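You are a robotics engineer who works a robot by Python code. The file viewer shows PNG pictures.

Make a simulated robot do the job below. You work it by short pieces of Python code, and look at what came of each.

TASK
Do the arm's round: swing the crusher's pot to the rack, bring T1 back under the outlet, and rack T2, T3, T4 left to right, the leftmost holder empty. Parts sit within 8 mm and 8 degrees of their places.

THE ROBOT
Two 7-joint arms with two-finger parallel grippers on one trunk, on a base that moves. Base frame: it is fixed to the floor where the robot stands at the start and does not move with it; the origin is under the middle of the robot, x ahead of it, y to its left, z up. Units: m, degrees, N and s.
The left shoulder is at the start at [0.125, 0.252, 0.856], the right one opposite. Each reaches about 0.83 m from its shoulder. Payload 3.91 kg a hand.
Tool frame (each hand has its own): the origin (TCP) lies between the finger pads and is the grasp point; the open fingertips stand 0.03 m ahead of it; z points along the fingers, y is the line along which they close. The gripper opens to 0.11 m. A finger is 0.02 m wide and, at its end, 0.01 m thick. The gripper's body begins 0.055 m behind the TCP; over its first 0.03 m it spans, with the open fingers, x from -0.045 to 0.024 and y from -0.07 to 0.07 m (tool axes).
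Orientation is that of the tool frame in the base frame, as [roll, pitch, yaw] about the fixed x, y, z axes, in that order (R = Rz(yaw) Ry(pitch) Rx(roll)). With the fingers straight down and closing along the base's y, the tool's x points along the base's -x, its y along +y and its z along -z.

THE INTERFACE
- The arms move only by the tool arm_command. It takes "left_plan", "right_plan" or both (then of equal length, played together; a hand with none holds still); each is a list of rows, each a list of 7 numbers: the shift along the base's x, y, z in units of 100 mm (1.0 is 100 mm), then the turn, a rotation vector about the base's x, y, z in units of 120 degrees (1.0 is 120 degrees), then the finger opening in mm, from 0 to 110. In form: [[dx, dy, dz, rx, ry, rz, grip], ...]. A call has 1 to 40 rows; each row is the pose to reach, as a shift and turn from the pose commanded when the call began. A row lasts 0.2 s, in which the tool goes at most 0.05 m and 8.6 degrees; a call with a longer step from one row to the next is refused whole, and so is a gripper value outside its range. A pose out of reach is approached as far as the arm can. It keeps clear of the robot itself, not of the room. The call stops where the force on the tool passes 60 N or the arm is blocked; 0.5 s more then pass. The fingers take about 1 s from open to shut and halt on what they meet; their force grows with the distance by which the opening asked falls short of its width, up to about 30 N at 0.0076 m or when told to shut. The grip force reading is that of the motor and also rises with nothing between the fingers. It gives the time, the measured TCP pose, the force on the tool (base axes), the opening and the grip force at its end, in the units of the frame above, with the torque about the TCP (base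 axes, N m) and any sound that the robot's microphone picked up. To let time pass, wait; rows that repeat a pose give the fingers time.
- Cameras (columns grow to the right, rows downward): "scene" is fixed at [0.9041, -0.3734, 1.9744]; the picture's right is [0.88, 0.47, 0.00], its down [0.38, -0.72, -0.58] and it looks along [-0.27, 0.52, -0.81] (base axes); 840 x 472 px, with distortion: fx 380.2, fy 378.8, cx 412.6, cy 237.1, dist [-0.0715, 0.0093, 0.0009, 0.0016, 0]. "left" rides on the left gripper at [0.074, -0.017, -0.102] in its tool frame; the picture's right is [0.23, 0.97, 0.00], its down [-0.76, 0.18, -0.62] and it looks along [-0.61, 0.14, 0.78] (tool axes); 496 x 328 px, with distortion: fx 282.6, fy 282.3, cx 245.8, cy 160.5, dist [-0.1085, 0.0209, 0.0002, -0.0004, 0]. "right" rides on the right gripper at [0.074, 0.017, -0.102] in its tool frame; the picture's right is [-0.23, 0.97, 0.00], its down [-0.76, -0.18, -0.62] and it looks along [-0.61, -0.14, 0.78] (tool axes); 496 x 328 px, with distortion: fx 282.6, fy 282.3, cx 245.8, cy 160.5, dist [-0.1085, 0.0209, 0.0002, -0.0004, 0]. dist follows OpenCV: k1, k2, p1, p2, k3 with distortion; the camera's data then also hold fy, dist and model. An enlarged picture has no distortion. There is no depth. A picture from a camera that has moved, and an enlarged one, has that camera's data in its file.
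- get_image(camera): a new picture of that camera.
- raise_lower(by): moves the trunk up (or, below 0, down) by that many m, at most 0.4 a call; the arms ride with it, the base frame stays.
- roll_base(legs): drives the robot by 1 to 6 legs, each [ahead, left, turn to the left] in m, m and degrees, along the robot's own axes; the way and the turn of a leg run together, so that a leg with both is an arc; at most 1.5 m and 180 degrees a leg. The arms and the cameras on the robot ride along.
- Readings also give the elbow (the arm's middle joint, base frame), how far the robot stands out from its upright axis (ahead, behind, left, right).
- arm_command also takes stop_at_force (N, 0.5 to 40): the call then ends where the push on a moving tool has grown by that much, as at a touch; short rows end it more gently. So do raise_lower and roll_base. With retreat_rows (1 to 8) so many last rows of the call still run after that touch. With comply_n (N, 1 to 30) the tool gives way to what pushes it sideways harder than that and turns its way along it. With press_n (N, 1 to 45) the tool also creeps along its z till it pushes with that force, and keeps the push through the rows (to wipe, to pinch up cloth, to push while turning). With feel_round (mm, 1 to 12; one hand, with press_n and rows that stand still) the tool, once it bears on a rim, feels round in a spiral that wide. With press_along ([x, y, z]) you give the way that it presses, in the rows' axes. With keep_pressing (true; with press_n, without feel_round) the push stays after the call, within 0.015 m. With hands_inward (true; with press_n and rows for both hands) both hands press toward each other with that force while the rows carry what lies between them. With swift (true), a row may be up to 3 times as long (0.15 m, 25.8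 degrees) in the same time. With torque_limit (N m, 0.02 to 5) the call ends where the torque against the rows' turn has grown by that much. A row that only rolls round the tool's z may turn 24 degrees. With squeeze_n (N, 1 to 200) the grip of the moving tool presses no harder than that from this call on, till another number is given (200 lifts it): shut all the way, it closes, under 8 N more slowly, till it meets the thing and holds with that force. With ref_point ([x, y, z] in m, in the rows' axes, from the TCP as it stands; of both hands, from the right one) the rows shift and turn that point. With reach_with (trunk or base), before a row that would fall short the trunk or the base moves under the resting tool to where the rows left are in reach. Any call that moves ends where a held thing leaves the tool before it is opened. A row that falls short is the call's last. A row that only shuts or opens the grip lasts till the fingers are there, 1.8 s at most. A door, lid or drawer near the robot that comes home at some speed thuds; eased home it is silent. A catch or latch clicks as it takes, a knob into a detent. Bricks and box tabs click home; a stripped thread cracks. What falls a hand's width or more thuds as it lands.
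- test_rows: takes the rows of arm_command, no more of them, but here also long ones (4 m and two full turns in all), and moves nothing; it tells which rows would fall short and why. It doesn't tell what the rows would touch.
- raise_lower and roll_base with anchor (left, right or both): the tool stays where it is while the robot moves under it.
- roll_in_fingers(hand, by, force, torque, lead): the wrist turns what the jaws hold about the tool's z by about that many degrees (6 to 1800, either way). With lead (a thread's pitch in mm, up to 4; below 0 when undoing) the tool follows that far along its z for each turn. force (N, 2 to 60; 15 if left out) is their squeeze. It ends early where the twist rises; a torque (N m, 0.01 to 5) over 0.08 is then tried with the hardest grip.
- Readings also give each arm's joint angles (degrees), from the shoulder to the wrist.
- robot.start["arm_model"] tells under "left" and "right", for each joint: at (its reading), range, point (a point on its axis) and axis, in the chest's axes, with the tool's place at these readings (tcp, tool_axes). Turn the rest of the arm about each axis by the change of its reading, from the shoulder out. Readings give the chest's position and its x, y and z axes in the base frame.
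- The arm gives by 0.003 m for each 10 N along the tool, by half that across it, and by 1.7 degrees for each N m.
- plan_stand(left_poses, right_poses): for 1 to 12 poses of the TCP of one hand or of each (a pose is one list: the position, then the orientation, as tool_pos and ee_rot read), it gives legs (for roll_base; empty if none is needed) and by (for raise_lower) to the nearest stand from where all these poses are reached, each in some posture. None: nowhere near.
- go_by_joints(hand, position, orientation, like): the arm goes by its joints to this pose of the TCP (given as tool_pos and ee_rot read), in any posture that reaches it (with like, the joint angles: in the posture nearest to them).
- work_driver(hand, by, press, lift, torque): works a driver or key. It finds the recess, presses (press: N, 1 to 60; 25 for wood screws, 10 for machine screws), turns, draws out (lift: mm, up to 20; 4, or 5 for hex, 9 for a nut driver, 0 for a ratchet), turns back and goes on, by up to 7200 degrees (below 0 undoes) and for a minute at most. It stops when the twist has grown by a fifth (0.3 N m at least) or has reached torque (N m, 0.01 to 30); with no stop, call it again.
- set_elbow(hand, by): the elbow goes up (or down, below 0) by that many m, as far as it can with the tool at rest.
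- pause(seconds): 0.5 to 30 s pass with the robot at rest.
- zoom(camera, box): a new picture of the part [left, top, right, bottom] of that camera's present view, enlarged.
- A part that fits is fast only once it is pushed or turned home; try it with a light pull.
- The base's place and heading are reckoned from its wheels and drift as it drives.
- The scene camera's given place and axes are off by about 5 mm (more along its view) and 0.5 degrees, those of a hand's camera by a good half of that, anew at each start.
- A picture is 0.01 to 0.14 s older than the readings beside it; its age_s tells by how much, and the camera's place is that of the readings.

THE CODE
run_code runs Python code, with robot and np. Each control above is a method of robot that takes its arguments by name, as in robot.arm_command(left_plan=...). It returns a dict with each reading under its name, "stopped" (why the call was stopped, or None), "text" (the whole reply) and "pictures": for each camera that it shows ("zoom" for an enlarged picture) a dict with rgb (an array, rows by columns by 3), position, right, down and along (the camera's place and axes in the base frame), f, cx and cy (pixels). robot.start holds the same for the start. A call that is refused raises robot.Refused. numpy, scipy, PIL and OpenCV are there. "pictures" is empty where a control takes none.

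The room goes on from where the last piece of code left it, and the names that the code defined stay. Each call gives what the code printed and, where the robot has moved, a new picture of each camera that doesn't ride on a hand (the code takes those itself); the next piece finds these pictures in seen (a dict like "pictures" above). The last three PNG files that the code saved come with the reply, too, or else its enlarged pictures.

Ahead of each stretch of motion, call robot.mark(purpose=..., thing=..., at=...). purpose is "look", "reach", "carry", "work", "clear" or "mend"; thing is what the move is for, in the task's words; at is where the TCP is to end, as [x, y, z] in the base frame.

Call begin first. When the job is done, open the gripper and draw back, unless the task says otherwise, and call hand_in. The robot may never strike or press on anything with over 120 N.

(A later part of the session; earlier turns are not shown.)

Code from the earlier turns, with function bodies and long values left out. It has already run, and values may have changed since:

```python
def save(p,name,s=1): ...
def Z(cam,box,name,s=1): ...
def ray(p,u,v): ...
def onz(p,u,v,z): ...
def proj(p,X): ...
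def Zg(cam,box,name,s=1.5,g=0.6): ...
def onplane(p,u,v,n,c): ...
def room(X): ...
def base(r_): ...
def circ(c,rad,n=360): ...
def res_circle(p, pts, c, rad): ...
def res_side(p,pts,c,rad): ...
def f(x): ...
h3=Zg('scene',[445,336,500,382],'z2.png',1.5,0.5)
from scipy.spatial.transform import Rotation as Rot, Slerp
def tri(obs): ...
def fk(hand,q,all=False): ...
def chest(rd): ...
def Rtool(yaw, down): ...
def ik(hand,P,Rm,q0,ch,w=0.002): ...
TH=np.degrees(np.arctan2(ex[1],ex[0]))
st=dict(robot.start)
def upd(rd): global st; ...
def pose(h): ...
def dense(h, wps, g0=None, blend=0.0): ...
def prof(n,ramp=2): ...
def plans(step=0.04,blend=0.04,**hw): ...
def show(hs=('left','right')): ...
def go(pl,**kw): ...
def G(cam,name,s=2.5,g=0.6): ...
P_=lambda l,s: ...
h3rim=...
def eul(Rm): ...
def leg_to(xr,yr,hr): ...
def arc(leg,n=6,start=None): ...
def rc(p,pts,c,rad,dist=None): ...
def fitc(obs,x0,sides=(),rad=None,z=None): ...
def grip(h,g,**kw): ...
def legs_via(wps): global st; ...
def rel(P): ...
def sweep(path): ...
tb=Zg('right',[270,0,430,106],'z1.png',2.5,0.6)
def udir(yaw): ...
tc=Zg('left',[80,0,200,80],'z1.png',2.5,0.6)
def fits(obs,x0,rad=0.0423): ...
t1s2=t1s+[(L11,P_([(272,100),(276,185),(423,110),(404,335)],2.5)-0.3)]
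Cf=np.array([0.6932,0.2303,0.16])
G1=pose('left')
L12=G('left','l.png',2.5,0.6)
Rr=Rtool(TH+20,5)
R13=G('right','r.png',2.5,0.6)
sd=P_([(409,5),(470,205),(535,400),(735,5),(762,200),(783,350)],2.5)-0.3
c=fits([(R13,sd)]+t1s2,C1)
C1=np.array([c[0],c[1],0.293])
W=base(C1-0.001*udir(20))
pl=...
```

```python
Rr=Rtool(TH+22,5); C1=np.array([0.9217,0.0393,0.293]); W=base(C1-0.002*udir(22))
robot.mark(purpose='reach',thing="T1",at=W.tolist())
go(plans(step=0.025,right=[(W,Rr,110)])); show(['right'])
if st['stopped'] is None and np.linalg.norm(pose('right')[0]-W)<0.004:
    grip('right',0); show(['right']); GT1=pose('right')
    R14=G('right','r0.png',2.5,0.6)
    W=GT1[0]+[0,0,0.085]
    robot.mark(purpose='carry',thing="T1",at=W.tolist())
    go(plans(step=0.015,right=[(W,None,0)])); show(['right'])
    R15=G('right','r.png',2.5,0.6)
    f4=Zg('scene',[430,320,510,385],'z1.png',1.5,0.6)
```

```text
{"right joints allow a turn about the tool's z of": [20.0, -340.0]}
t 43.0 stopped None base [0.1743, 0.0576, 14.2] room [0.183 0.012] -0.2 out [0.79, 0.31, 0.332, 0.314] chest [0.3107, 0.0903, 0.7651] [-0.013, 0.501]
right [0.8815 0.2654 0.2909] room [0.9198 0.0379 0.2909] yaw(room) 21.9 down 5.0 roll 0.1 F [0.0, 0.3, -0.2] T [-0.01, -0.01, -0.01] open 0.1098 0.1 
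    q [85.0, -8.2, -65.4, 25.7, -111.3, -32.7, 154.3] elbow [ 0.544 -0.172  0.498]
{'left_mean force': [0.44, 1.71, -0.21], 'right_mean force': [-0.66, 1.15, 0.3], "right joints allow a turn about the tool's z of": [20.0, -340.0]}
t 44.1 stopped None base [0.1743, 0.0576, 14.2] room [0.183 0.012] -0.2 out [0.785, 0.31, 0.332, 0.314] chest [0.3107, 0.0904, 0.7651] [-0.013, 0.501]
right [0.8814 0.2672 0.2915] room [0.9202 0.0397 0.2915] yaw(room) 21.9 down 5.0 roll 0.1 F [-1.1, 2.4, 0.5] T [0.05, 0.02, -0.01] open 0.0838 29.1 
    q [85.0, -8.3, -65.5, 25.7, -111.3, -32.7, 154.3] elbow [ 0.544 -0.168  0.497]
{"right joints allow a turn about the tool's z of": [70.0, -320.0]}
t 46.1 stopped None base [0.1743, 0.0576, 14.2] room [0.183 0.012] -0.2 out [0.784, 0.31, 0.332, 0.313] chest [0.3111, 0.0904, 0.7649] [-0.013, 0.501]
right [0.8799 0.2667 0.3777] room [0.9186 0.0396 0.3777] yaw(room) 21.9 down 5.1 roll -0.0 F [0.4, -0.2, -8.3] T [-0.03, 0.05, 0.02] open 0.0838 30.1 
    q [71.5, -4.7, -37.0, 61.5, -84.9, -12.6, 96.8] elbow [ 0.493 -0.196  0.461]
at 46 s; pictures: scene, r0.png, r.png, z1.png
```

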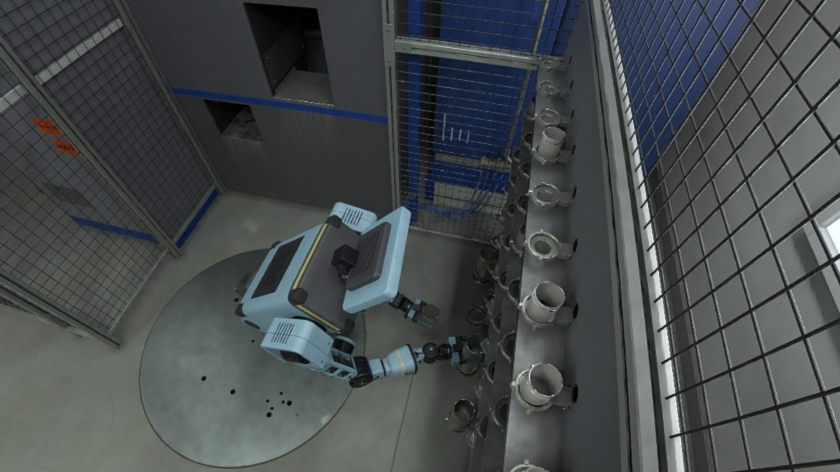

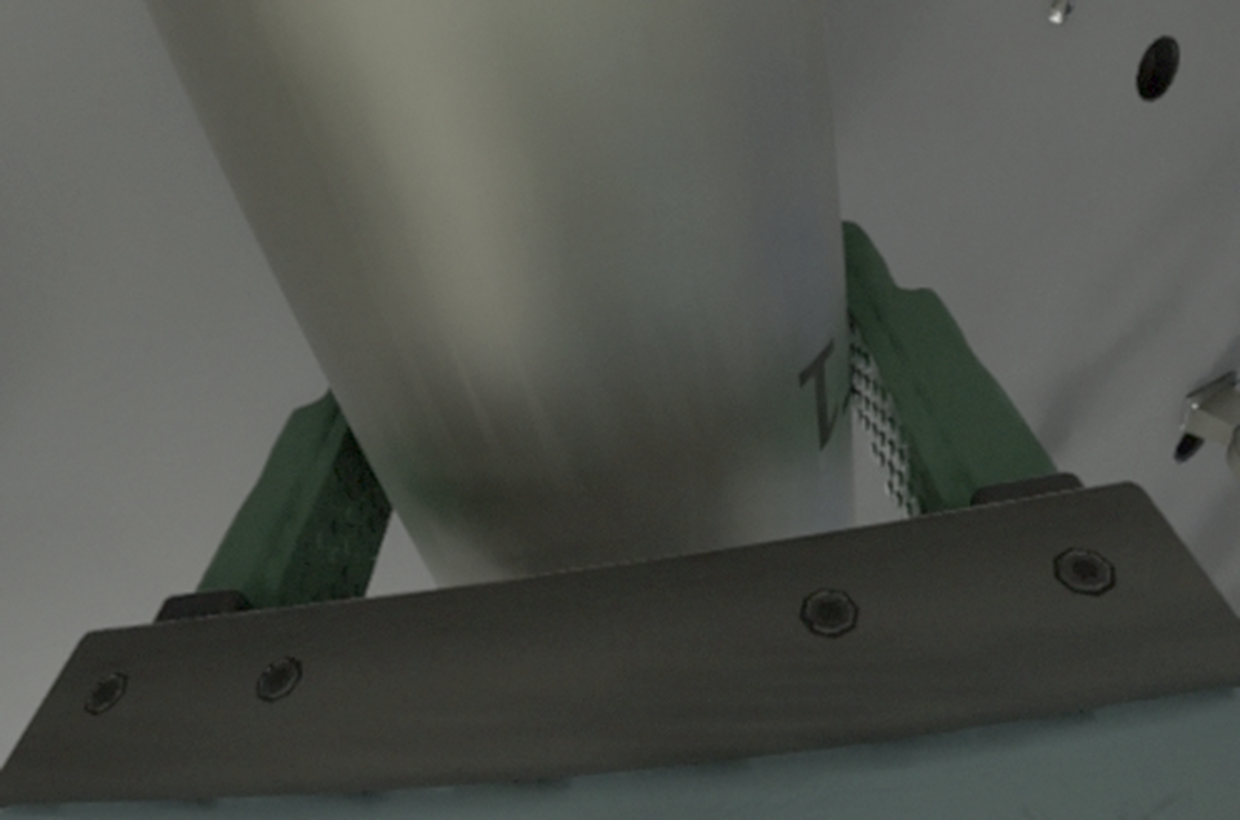

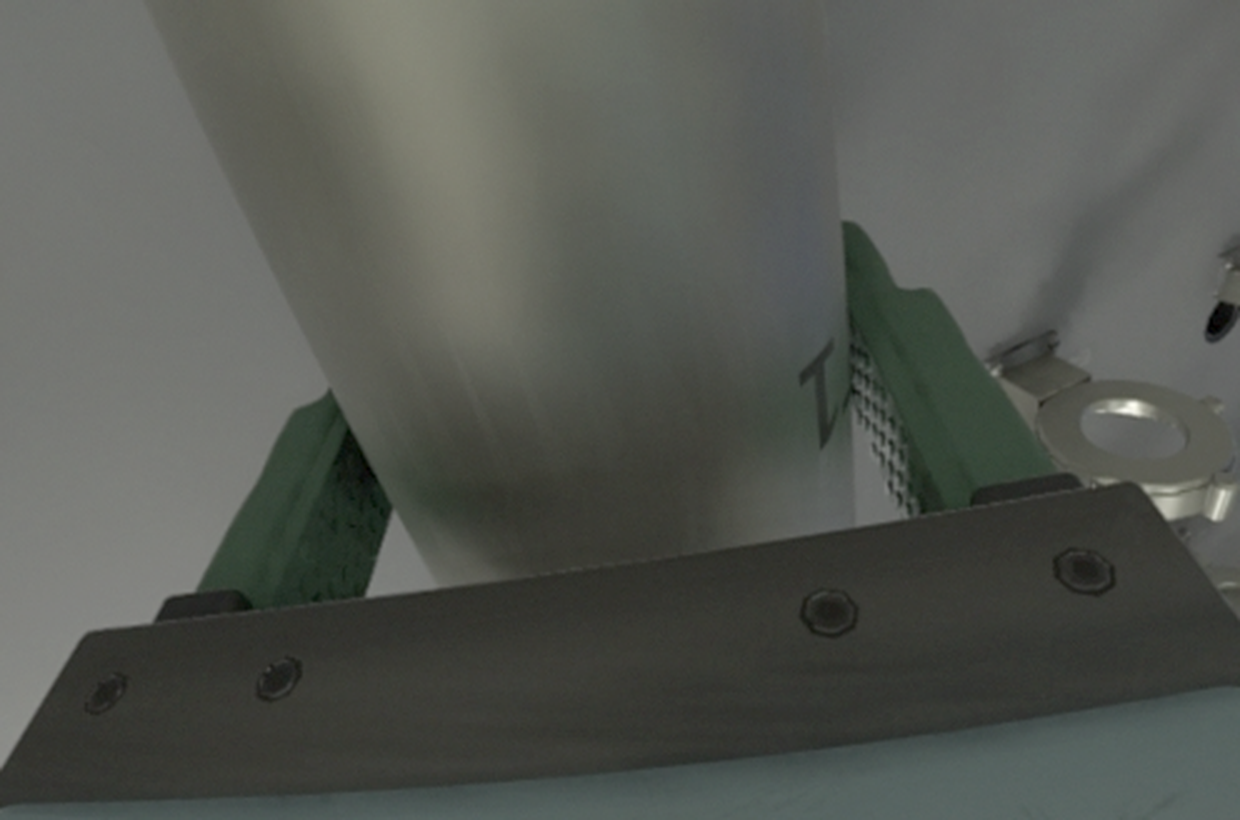

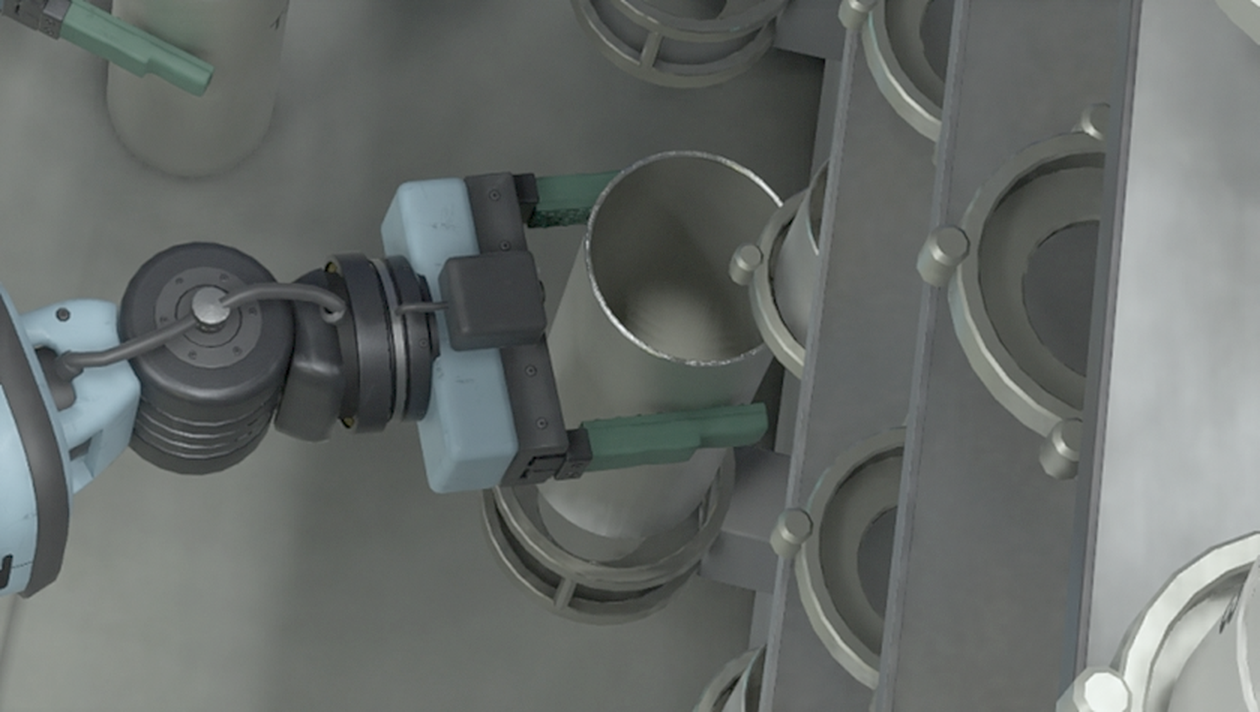

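```python
td=Zg('left',[60,0,180,80],'z1.png',2.5,0.6)
print('rim'); fitc([(h3,h3rim)],[*base([0.907,0.008,0.358]),0.043],z=0.358)
print('ring inner'); fitc([(h3,P_([(455,297),(430,340),(418,400),(432,465),(480,525),(540,553),(590,558),(660,538),(708,490),(724,440)],1.5))],[*base([0.907,0.008,0.196]),0.047],z=0.196)
print('ring outer'); fitc([(h3,P_([(465,262),(420,312),(399,400),(415,475),(470,543),(535,573),(590,579),(670,555),(725,500),(743,420)],1.5))],[*base([0.907,0.008,0.196]),0.053],z=0.196)
print('lifted rim'); fitc([(f4,P_([(585,245),(610,182),(690,151),(750,172),(778,203),(765,345),(700,365),(640,345),(598,298)],1.5))],[*base([0.907,0.008,0.444]),0.043],z=0.444)
print('ring by hand cams'); fits([(tc,P_([(246,230),(250,290)],2.5)),(tb,P_([(343,390),(350,425),(870,220),(876,270)],2.5))],[0.92,0.04,0],rad=0.0535)
print('T1 in hand'); c=fits([(R14,P_([(148,5),(290,305),(435,580),(825,5),(840,210),(855,520)],2.5)-0.3)],C1); print(c-room(GT1[0]))
print('T3 in hand'); c=fits([(L12,P_([(382,5),(370,190),(359,475),(1051,5),(920,288),(788,545)],2.5)-0.3)],Cf); print(c-room(G1[0]))
```

```text
rim
room [0.9101 0.0144 0.358 ] r 0.0425 rms 0.0002 max 0.0005
ring inner
room [0.9086 0.0126 0.196 ] r 0.0474 rms 0.0005 max 0.0008
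ring outer
room [0.9082 0.0123 0.196 ] r 0.0533 rms 0.0005 max 0.0008
lifted rim
room [0.9094 0.0139 0.444 ] r 0.0421 rms 0.0004 max 0.0009
ring by hand cams
axis [0.9218 0.0394] max 0.0003
T1 in hand
axis [0.9207 0.0375] max 0.0004
[ 0.0005 -0.0022 -0.2915]
T3 in hand
axis [0.6933 0.2299] max 0.0003
[-0.0001 -0.0017 -0.161 ]
at 46 s; pictures: z1.png
```

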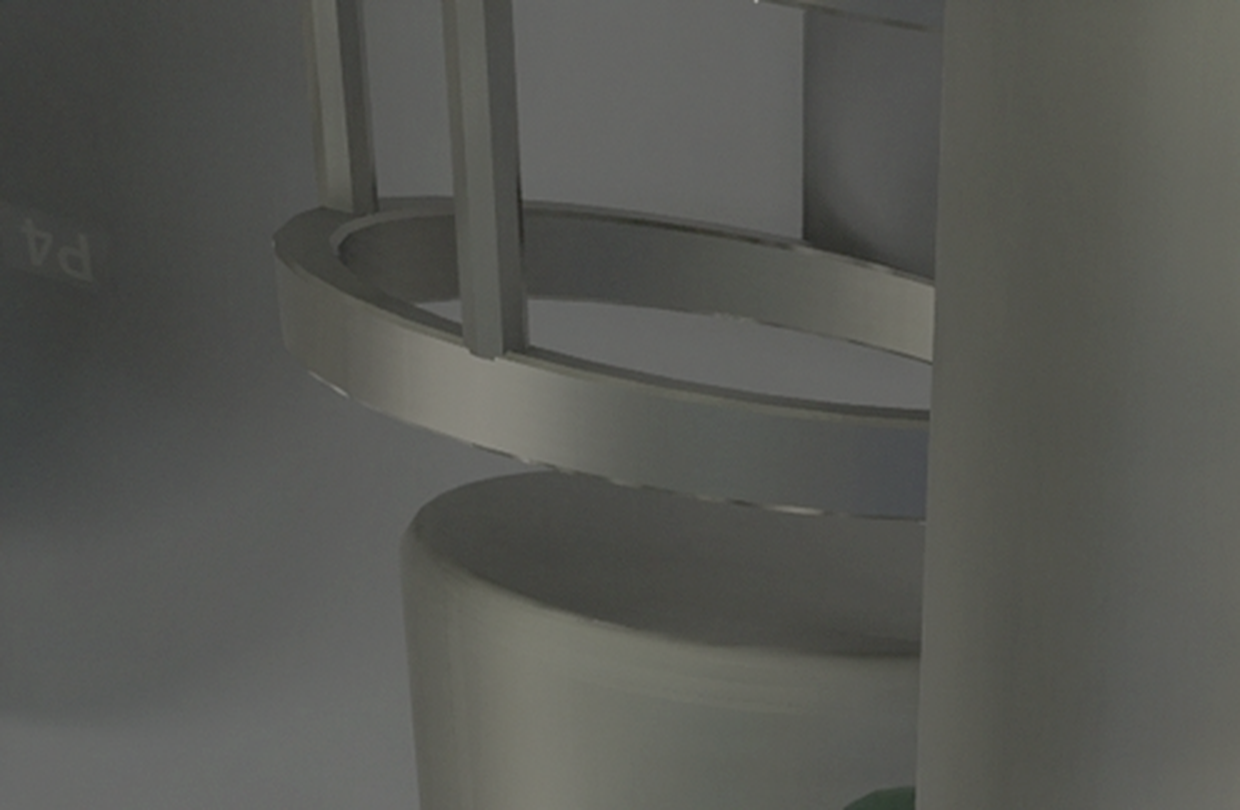

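```python
def yawed(Rm,yaw_room):
    z=Rm[:,2]; return Rot.from_euler('z',yaw_room+TH-np.degrees(np.arctan2(z[1],z[0])),degrees=True).as_matrix()@Rm
Rl=pose('left')[1]; Rr=GT1[1]
W=base([0.9205,0.0395,0.372])
pl=plans(step=0.03,blend=0.05,right=[(base([0.80,-0.03,0.385]),yawed(Rr,22),0),(base([0.68,-0.17,0.41]),yawed(Rr,16),0)],
   left=[(base([0.70,0.226,0.30]),yawed(Rl,-12),0),(base([0.76,0.17,0.385]),yawed(Rl,-14),0),(W,yawed(Rl,-19),0)])
print(robot.test_rows(**pl)['text'],len(pl['left_plan']))
robot.mark(purpose='carry',thing="crusher's pot",at=base([0.9205,0.0395,0.294]).tolist())
go(pl); show()
f5=Zg('scene',[440,328,505,382],'z1.png',1.5,0.6)
L16=G('left','l.png',2.5,0.6); R16=G('right','r.png',2.5,0.6)
```

```text
every row is in reach 18
{"left joints allow a turn about the tool's z of": [320.0, -190.0], "right joints allow a turn about the tool's z of": [240.0, -280.0]}
t 50.8 stopped None base [0.1743, 0.0576, 14.2] room [0.183 0.012] -0.2 out [0.781, 0.309, 0.315, 0.488] chest [0.3104, 0.0902, 0.766] [-0.013, 0.501]
left [0.8795 0.2667 0.3718] room [0.9182 0.0397 0.3718] yaw(room) -19.1 down 4.9 roll 0.1 F [0.3, 0.4, -8.8] T [0.02, -0.01, -0.03] open 0.0848 30.1 
    q [63.0, -8.9, -16.7, 68.4, -10.8, -0.5, 6.8] elbow [0.451 0.203 0.441]
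right [0.7031 0.0049 0.408 ] room [ 0.6822 -0.17    0.408 ] yaw(room) 15.9 down 5.1 roll 0.2 F [-0.2, 0.2, -7.2] T [-0.04, 0.0, 0.0] open 0.0838 29.7 
    q [25.9, 31.1, -27.5, 122.0, -68.2, -21.2, 84.6] elbow [ 0.251 -0.401  0.471]
at 51 s; pictures: scene, z1.png, l.png, r.png
```

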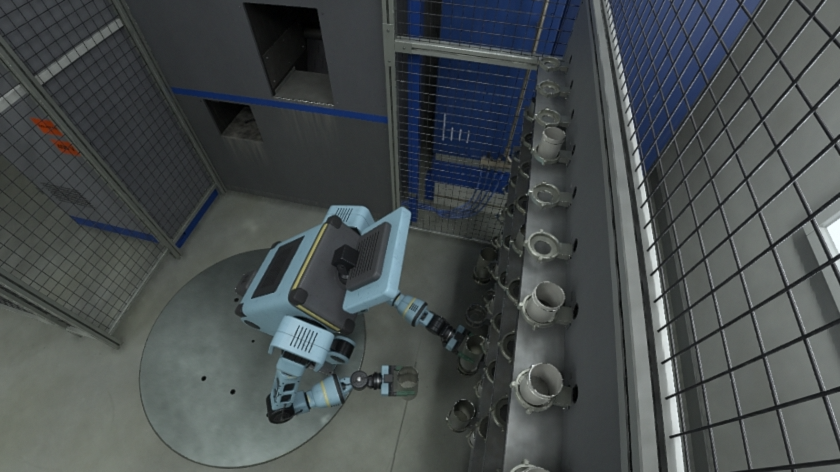

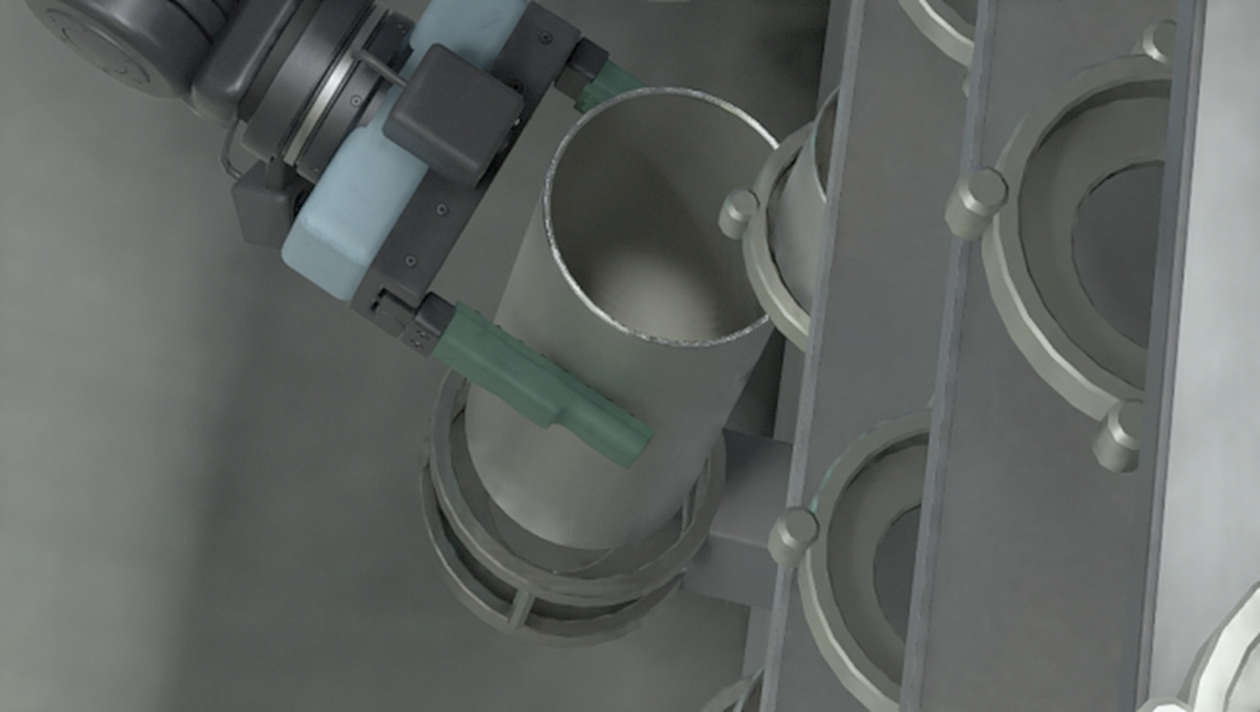

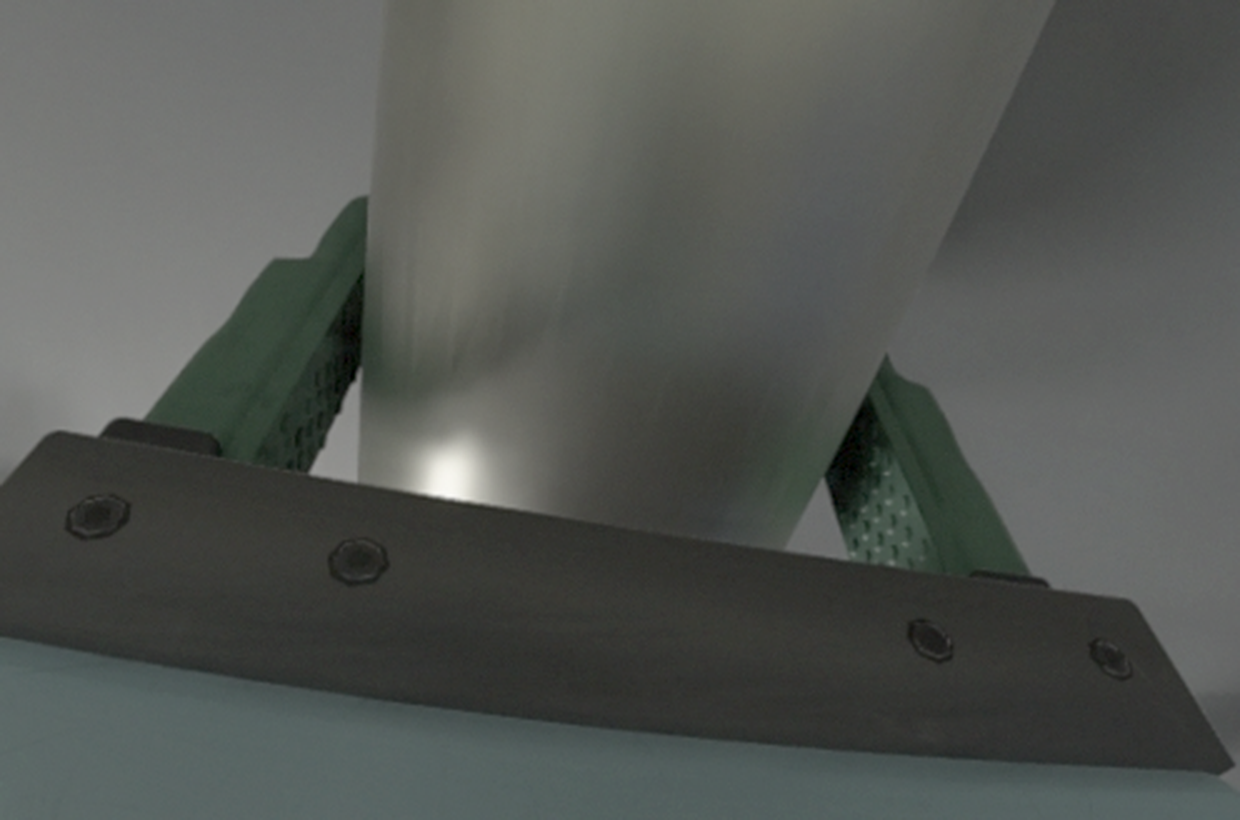

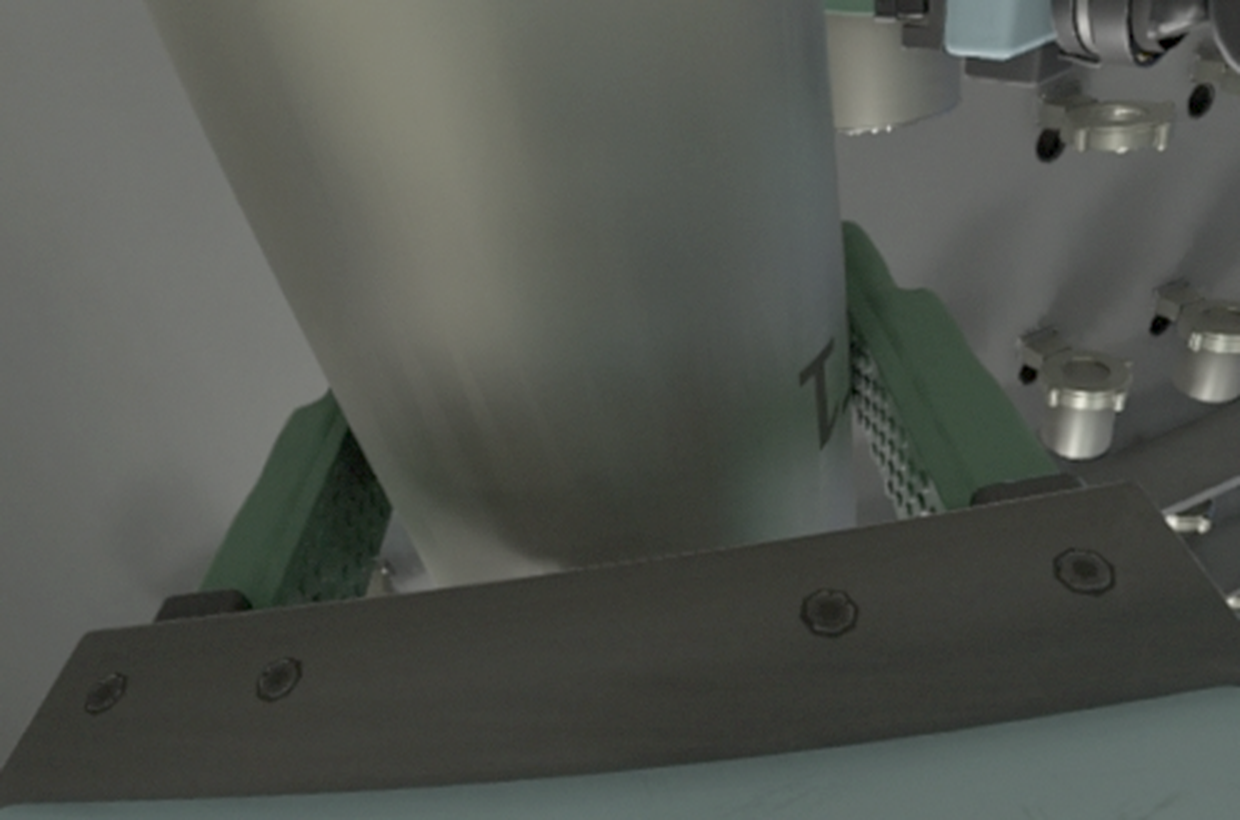

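```python
p=room(pose('left')[0])
a,_=fitc([(f5,P_([(543,205),(575,122),(665,87),(735,108),(778,145),(768,320),(690,347),(615,328),(562,270)],1.5))],[*base([0.907,0.008,0.436]),0.043],z=p[2]+0.064)
b,_=fitc([(f5,P_([(466,435),(482,490),(525,532),(585,549),(640,538),(685,505)],1.5))],[*base([0.907,0.008,0.214]),0.043],z=p[2]-0.158,rad=0.042)
print(room(b)-[0.9084,0.0125,0])
if np.linalg.norm(room(b)[:2]-[0.9084,0.0125])<0.004:
    d=np.array([0.9084,0.0125])-room(b)[:2]
    W=base([p[0]+d[0]*0.8,p[1]+d[1]*0.5,0.288])
    go(plans(step=0.01,left=[(W,None,0)]),stop_at_force=6); show(['left'])
    f6=Zg('scene',[440,328,505,382],'z1.png',1.5,0.6)
```

```text
room [0.9106 0.0136 0.4358] r 0.0429 rms 0.0003 max 0.0006
room [0.9073 0.0125 0.2138] r 0.0420 rms 0.0008 max 0.0013
[-0.0011  0.      0.2138]
{"left joints allow a turn about the tool's z of": [100.0, -200.0]}
t 54.8 stopped None base [0.1743, 0.0576, 14.2] room [0.183 0.012] -0.2 out [0.783, 0.309, 0.317, 0.488] chest [0.3104, 0.0901, 0.766] [-0.013, 0.501]
left [0.8828 0.266  0.2896] room [0.9212 0.0382 0.2896] yaw(room) -19.2 down 4.7 roll 0.1 F [0.5, 0.6, -7.6] T [0.02, 0.05, -0.03] open 0.0848 29.8 
    q [69.9, -12.2, -10.3, 41.0, -11.2, 19.8, 3.0] elbow [0.489 0.187 0.462]
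at 55 s; pictures: scene, z1.png
```

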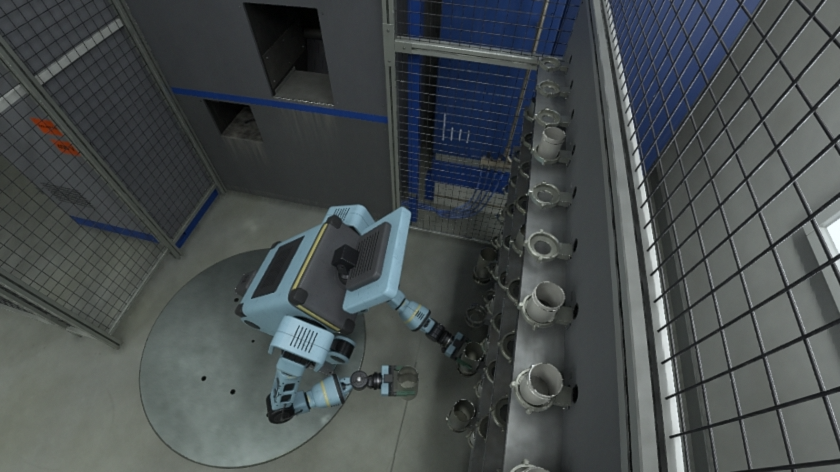

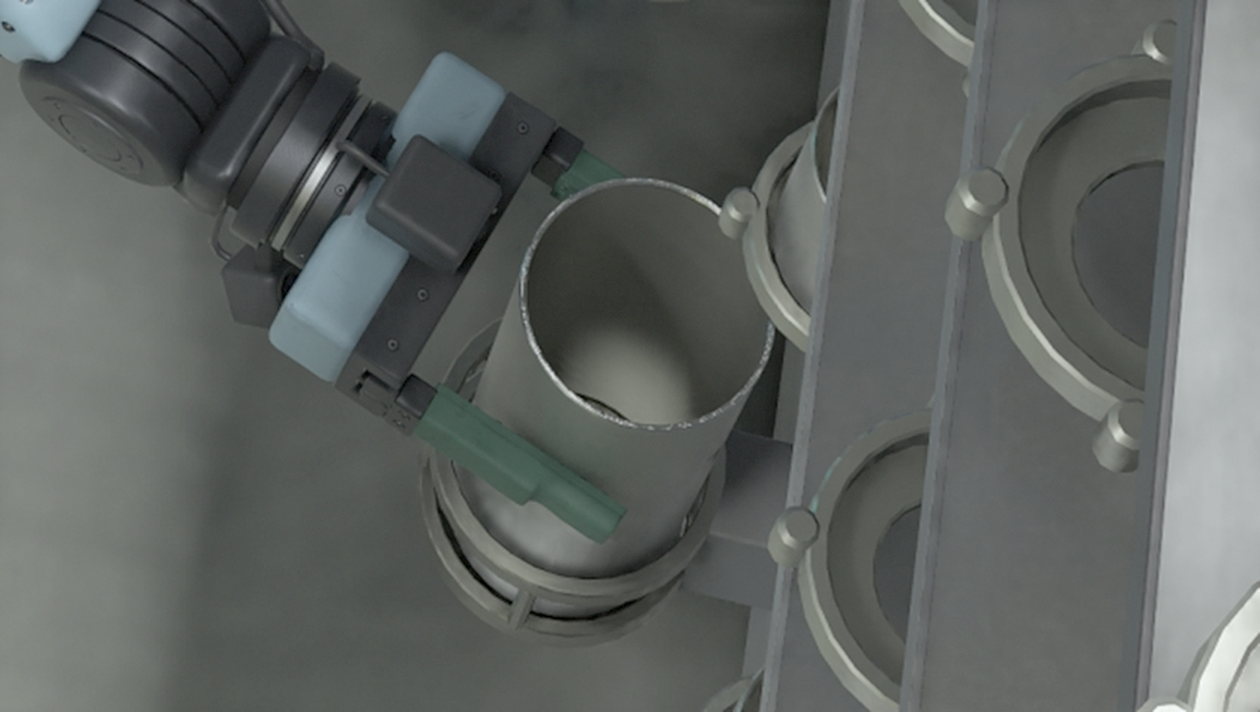

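```python
d=base([-0.001,0,-0.010])
go({'left_plan':[[*(d*10*k/4),0,0,0,0] for k in range(1,5)]},stop_at_force=5); show(['left'])
fitc([(f6,P_([(519,290),(550,212),(635,177),(700,196),(722,212),(775,335),(740,400),(660,429),(590,410),(538,355)],1.5))],[*base([0.907,0.008,0.356]),0.043],z=0.358)
```

```text
{"left joints allow a turn about the tool's z of": [110.0, -200.0], 'stopped in row 4 (left hand)': "the force on the tool changed by as much as was asked; the commanded pose now lies on the row's line, as far along as the tool got"}
t 56.2 stopped stopped in row 4 (left hand): the force on the tool changed by as much as was asked; the commanded pose now lies on the row's line, as far along as the tool got base [0.1743, 0.0576, 14.2] room [0.183 0.012] -0.2 out [0.782, 0.309, 0.317, 0.488] chest [0.3103, 0.0901, 0.766] [-0.013, 0.501]
left [0.8807 0.2659 0.2847] room [0.9192 0.0386 0.2847] yaw(room) -19.1 down 4.7 roll 0.1 F [0.3, 0.1, -8.1] T [0.04, -0.07, 0.04] open 0.0848 29.9 
    q [70.6, -12.4, -9.8, 38.7, -11.1, 21.5, 2.5] elbow [0.491 0.185 0.461]
room [0.9119 0.0121 0.358 ] r 0.0428 rms 0.0004 max 0.0008
at 56 s; pictures: scene
```

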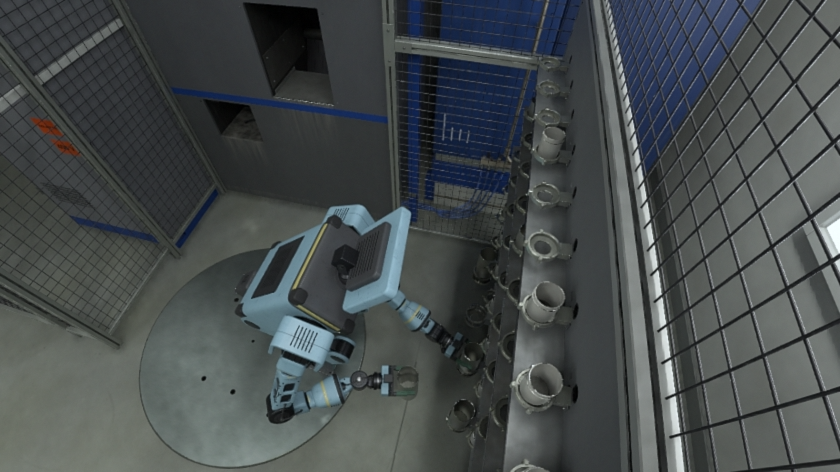

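```python
go({'left_plan':[[0,0,-0.03,0,0,0,0]]}); show(['left'])
f7=Zg('scene',[445,336,500,382],'z1.png',1.5,0.5)
```

```text
{"left joints allow a turn about the tool's z of": [110.0, -200.0]}
t 56.7 stopped None base [0.1742, 0.0576, 14.2] room [0.183 0.012] -0.2 out [0.782, 0.31, 0.318, 0.488] chest [0.311, 0.0904, 0.7654] [-0.013, 0.501]
left [0.881  0.2658 0.2845] room [0.9194 0.0384 0.2845] yaw(room) -19.1 down 4.4 roll -0.0 F [-1.2, 0.8, 1.5] T [-0.08, 0.07, 0.02] open 0.0848 29.6 
    q [71.1, -12.5, -9.6, 37.4, -11.0, 22.6, 2.4] elbow [0.494 0.186 0.463]
at 57 s; pictures: scene, z1.png
```

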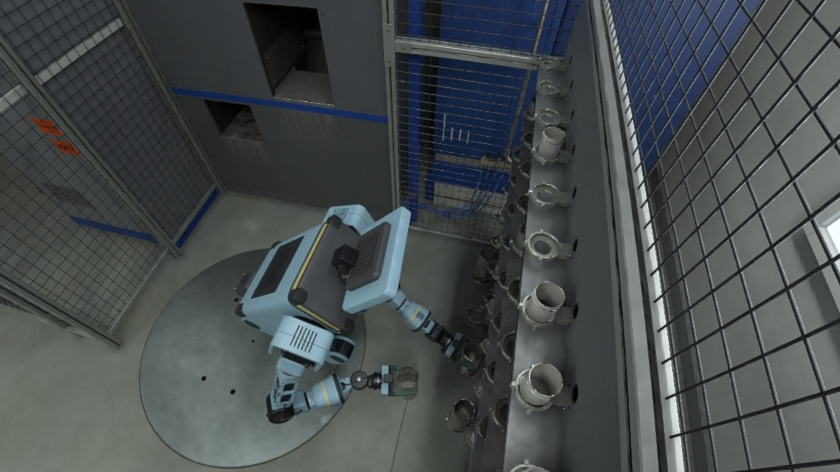

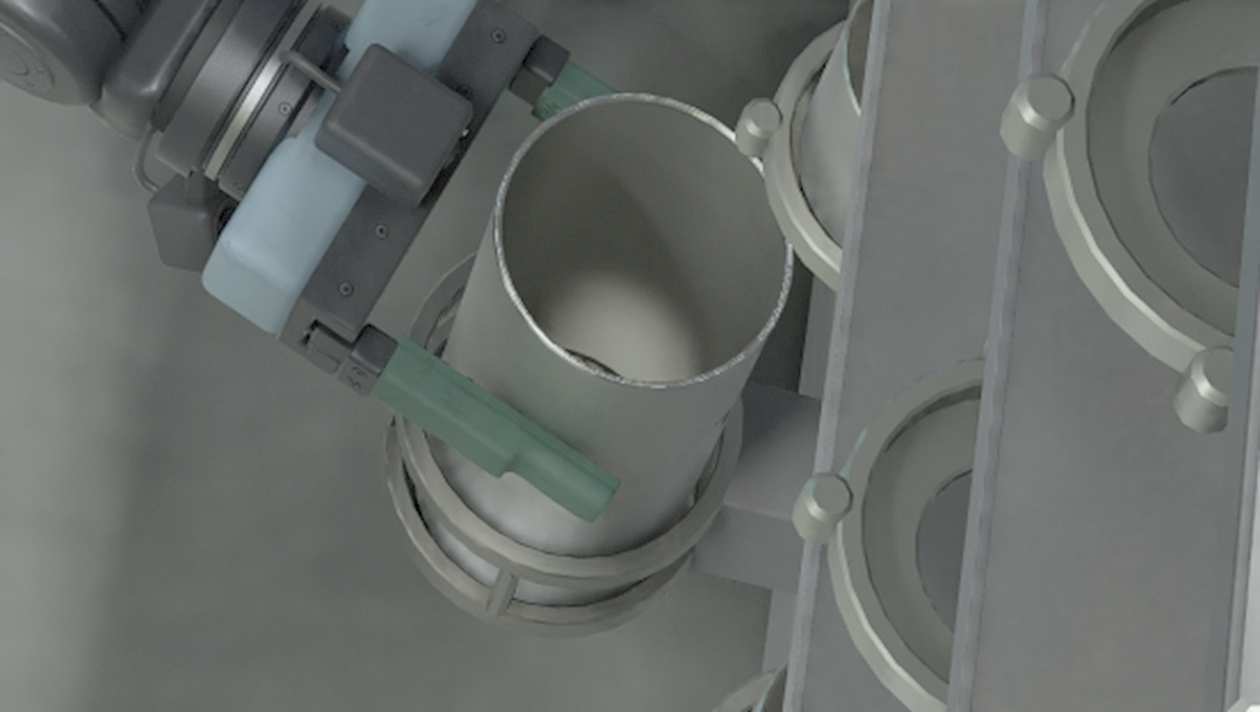

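```python
p=room(pose('left')[0]); W=base([0.645,0.20,0.46])
robot.mark(purpose='clear',thing="crusher's pot",at=W.tolist())
grip('left',110)
pl=plans(step=0.035,left=[(base(p-0.12*udir(-19)+[0,0,0.005]),None,110),(W,Rtool(TH-28,3),110)]); print(robot.test_rows(**pl)['text'])
go(pl); show()
f8=Zg('scene',[445,336,500,382],'z1.png',1.5,0.5)
R17=G('right','r.png',2.5,0.6)
legs,path=legs_via([(-0.17,0.04,50),(-0.45,0.19,100)]); print(legs); sweep(path)
```

```text
{'left_mean force': [0.11, -0.23, -1.38], 'right_mean force': [-0.22, 0.22, -8.19], "left joints allow a turn about the tool's z of": [110.0, -200.0]}
every row is in reach
{"left joints allow a turn about the tool's z of": [280.0, -240.0]}
t 62.4 stopped None base [0.1743, 0.0576, 14.2] room [0.183 0.012] -0.2 out [0.543, 0.31, 0.5, 0.488] chest [0.3112, 0.0904, 0.7653] [-0.013, 0.501]
left [0.5728 0.3567 0.4583] room [0.6435 0.2031 0.4583] yaw(room) -28.5 down 3.2 roll -0.2 F [0.1, 0.4, -0.3] T [-0.04, 0.01, -0.01] open 0.1097 0.0 
    q [13.6, 32.5, -11.7, 132.3, 0.0, -3.1, 18.9] elbow [0.208 0.439 0.498]
right [0.7029 0.0048 0.4083] room [ 0.682  -0.1701  0.4083] yaw(room) 16.1 down 5.2 roll 0.2 F [-0.5, 0.0, -8.7] T [0.01, 0.02, 0.01] open 0.0838 29.5 
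    q [25.9, 31.1, -27.5, 122.0, -68.2, -21.3, 84.6] elbow [ 0.251 -0.401  0.471]
[[-0.318814943424366, 0.17936224828823114, 50.19452252256278], [0.07476957062377815, 0.31931835677272946, 50.0]]
0.13 0.04 8 | x -0.21..0.73 y -0.44..0.54
0.07 0.06 17 | x -0.30..0.68 y -0.40..0.55
0.01 0.07 25 | x -0.38..0.62 y -0.36..0.54
-0.05 0.07 33 | x -0.45..0.55 y -0.32..0.56
-0.11 0.06 42 | x -0.51..0.46 y -0.34..0.59
-0.17 0.04 50 | x -0.56..0.37 y -0.36..0.60
-0.21 0.08 58 | x -0.64..0.29 y -0.31..0.65
-0.25 0.12 67 | x -0.71..0.24 y -0.27..0.70
-0.29 0.15 75 | x -0.78..0.20 y -0.22..0.72
-0.34 0.17 83 | x -0.84..0.16 y -0.17..0.73
-0.40 0.18 92 | x -0.90..0.10 y -0.13..0.77
-0.45 0.19 100 | x -0.95..0.03 y -0.16..0.79
at 62 s; pictures: scene, z1.png, r.png
```

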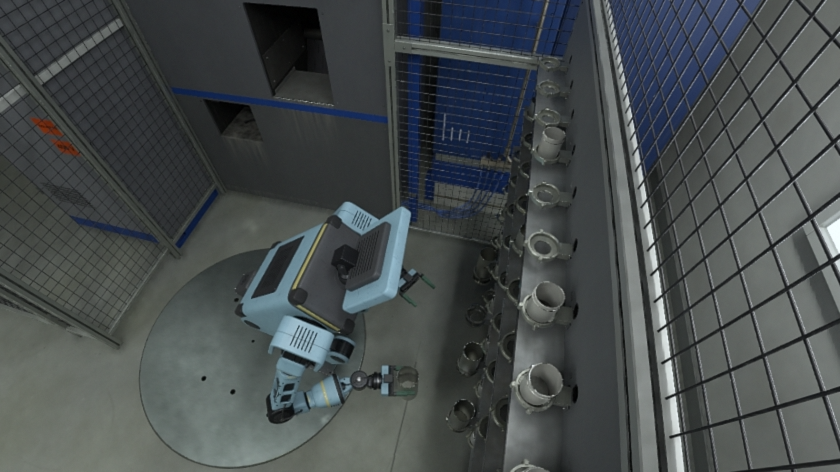

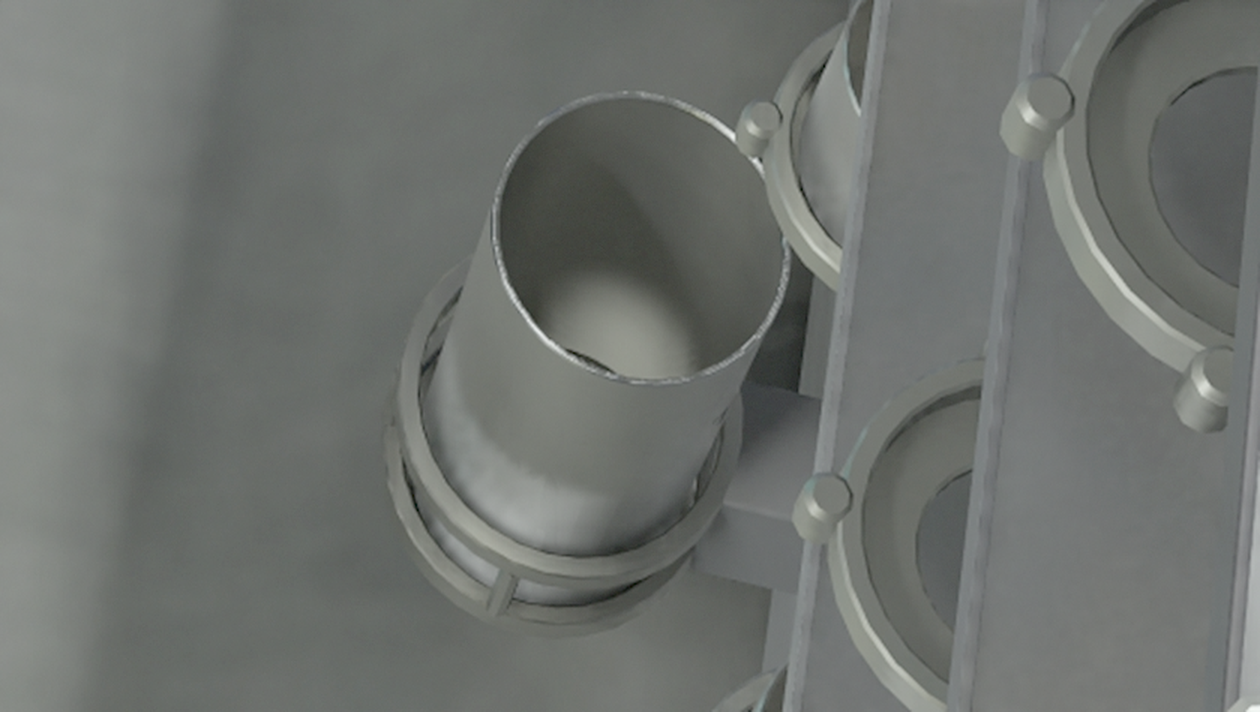

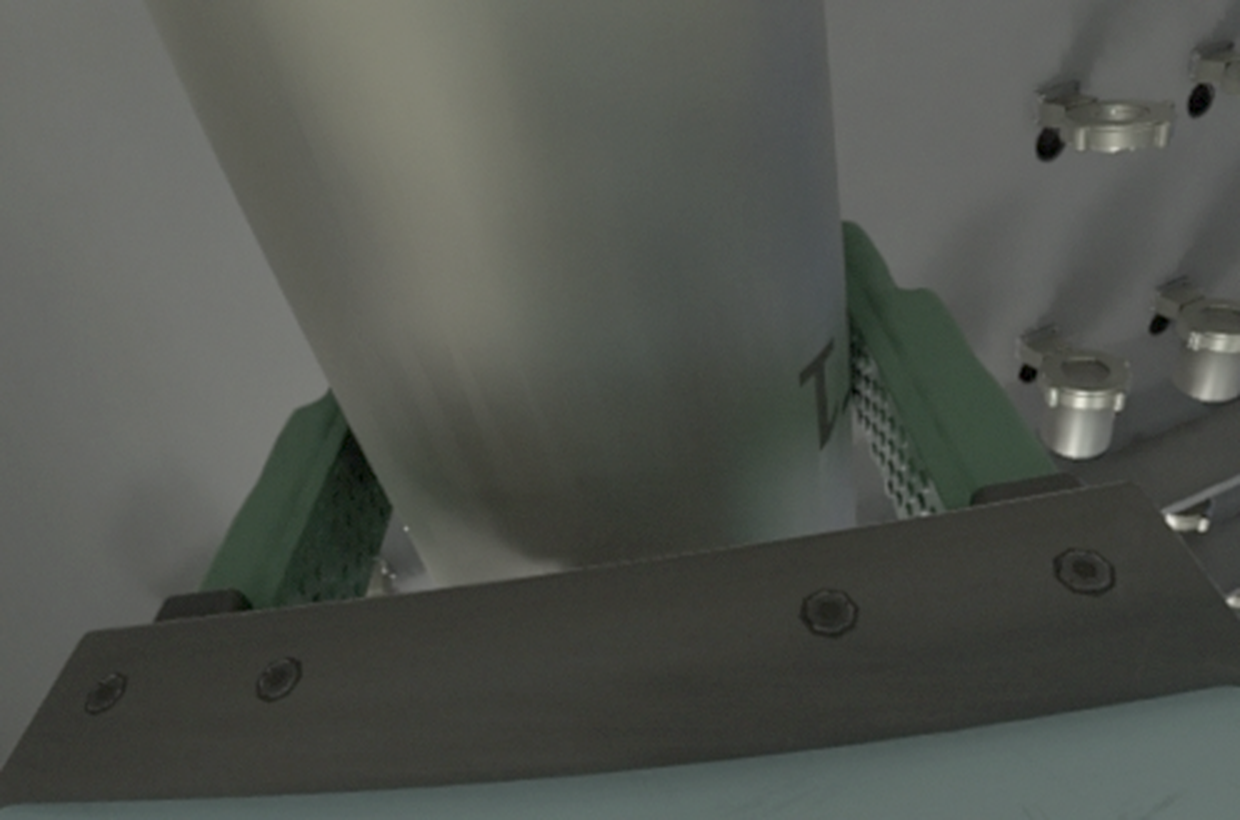

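```python
def chest_at(xr,yr,hr):
    cp,cR=chest(st); x,y,h=st['robot x, y, heading']; M=Rot.from_euler('z',hr+TH-h,degrees=True).as_matrix()
    return base([xr,yr,0])+M@(cp-[x,y,0]),M@cR
stand=(-0.38,0.19,104)
legs,path=legs_via([(-0.12,0.05,52),stand]); print(legs); sweep(path)
q=np.array(st['right_joint angles'])
for P in ([-0.50,0.72,0.70],[-0.55,0.86,0.70],[-0.59,1.0,0.70],[-0.61,1.03,0.70]):
    q,e,er,el=ik('right',base(P),yawed(GT1[1],106),q,chest_at(*stand)); print(q.round(0),round(e,4),round(er,2),room(el))
legs1,path1=legs_via([stand]); print(legs1); sweep(path1)
```

```text
[[-0.26537493929900485, 0.172084682458892, 52.19452252256278], [0.08579806404301023, 0.2933921309100325, 52.0]]
0.14 0.04 9 | x -0.21..0.74 y -0.44..0.54
0.09 0.06 17 | x -0.28..0.70 y -0.40..0.55
0.04 0.07 26 | x -0.35..0.64 y -0.36..0.54
-0.02 0.07 35 | x -0.41..0.58 y -0.31..0.57
-0.07 0.06 43 | x -0.47..0.50 y -0.33..0.60
-0.12 0.05 52 | x -0.52..0.41 y -0.35..0.61
-0.15 0.09 61 | x -0.59..0.33 y -0.30..0.66
-0.19 0.12 69 | x -0.66..0.30 y -0.26..0.70
-0.23 0.15 78 | x -0.73..0.26 y -0.21..0.72
-0.28 0.17 87 | x -0.78..0.22 y -0.15..0.74
-0.33 0.18 95 | x -0.84..0.16 y -0.15..0.78
-0.38 0.19 104 | x -0.88..0.08 y -0.17..0.80
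[ 61. -17. -47. 133. -49. -76.  18.] 0.0 0.0 [-0.3097  0.4587  0.4522]
[ 78. -18. -32. 107. -38. -64.  24.] 0.0 0.0 [-0.3299  0.5448  0.4945]
[ 98. -18. -22.  71. -35. -47.  35.] 0.0 0.0 [-0.3443  0.6246  0.5736]
[106. -20. -21.  56. -38. -42.  41.] 0.0 0.0 [-0.3562  0.6402  0.6098]
[[-0.2393945076784587, 0.6369257910095812, 104.1945225225628]]
0.13 0.11 17 | x -0.24..0.74 y -0.34..0.61
0.05 0.19 35 | x -0.35..0.64 y -0.19..0.69
-0.06 0.24 52 | x -0.46..0.48 y -0.16..0.80
-0.17 0.26 69 | x -0.64..0.32 y -0.12..0.83
-0.28 0.24 87 | x -0.78..0.22 y -0.08..0.81
-0.38 0.19 104 | x -0.88..0.08 y -0.17..0.80
at 62 s; pictures: none, as the robot has not moved
```

```python
robot.mark(purpose='carry',thing="T1",at=base([-0.59,1.0,0.695]).tolist())
upd(robot.roll_base(legs=legs)); show()
L18=G('left','l.png',2.5,0.5); R18=G('right','r.png',2.5,0.6)
```

```text
t 67.9 stopped None base [-0.4049, 0.0887, 118.7] room [-0.37   0.187] 104.3 out [0.543, 0.31, 0.499, 0.488] chest [-0.4703, 0.2144, 0.7641] [-0.013, 0.501]
left [-0.7935  0.3996  0.4597] room [-0.6693  0.5843  0.4597] yaw(room) 76.3 down 3.2 roll -0.3 F [-0.4, 0.1, -0.9] T [-0.03, 0.02, 0.0] open 0.1097 0.1 
    q [13.6, 32.4, -11.6, 132.4, 0.1, -3.3, 19.0] elbow [-0.784  0.1    0.5  ]
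right [-0.4851  0.6139  0.4085] room [-0.3173  0.7152  0.4085] yaw(room) 120.7 down 5.1 roll 0.2 F [-0.2, -0.1, -8.1] T [-0.01, -0.04, 0.02] open 0.0838 30.0 
    q [25.9, 31.2, -27.5, 122.0, -68.2, -21.3, 84.6] elbow [0.013 0.359 0.468]
at 68 s; pictures: scene, l.png, r.png
```

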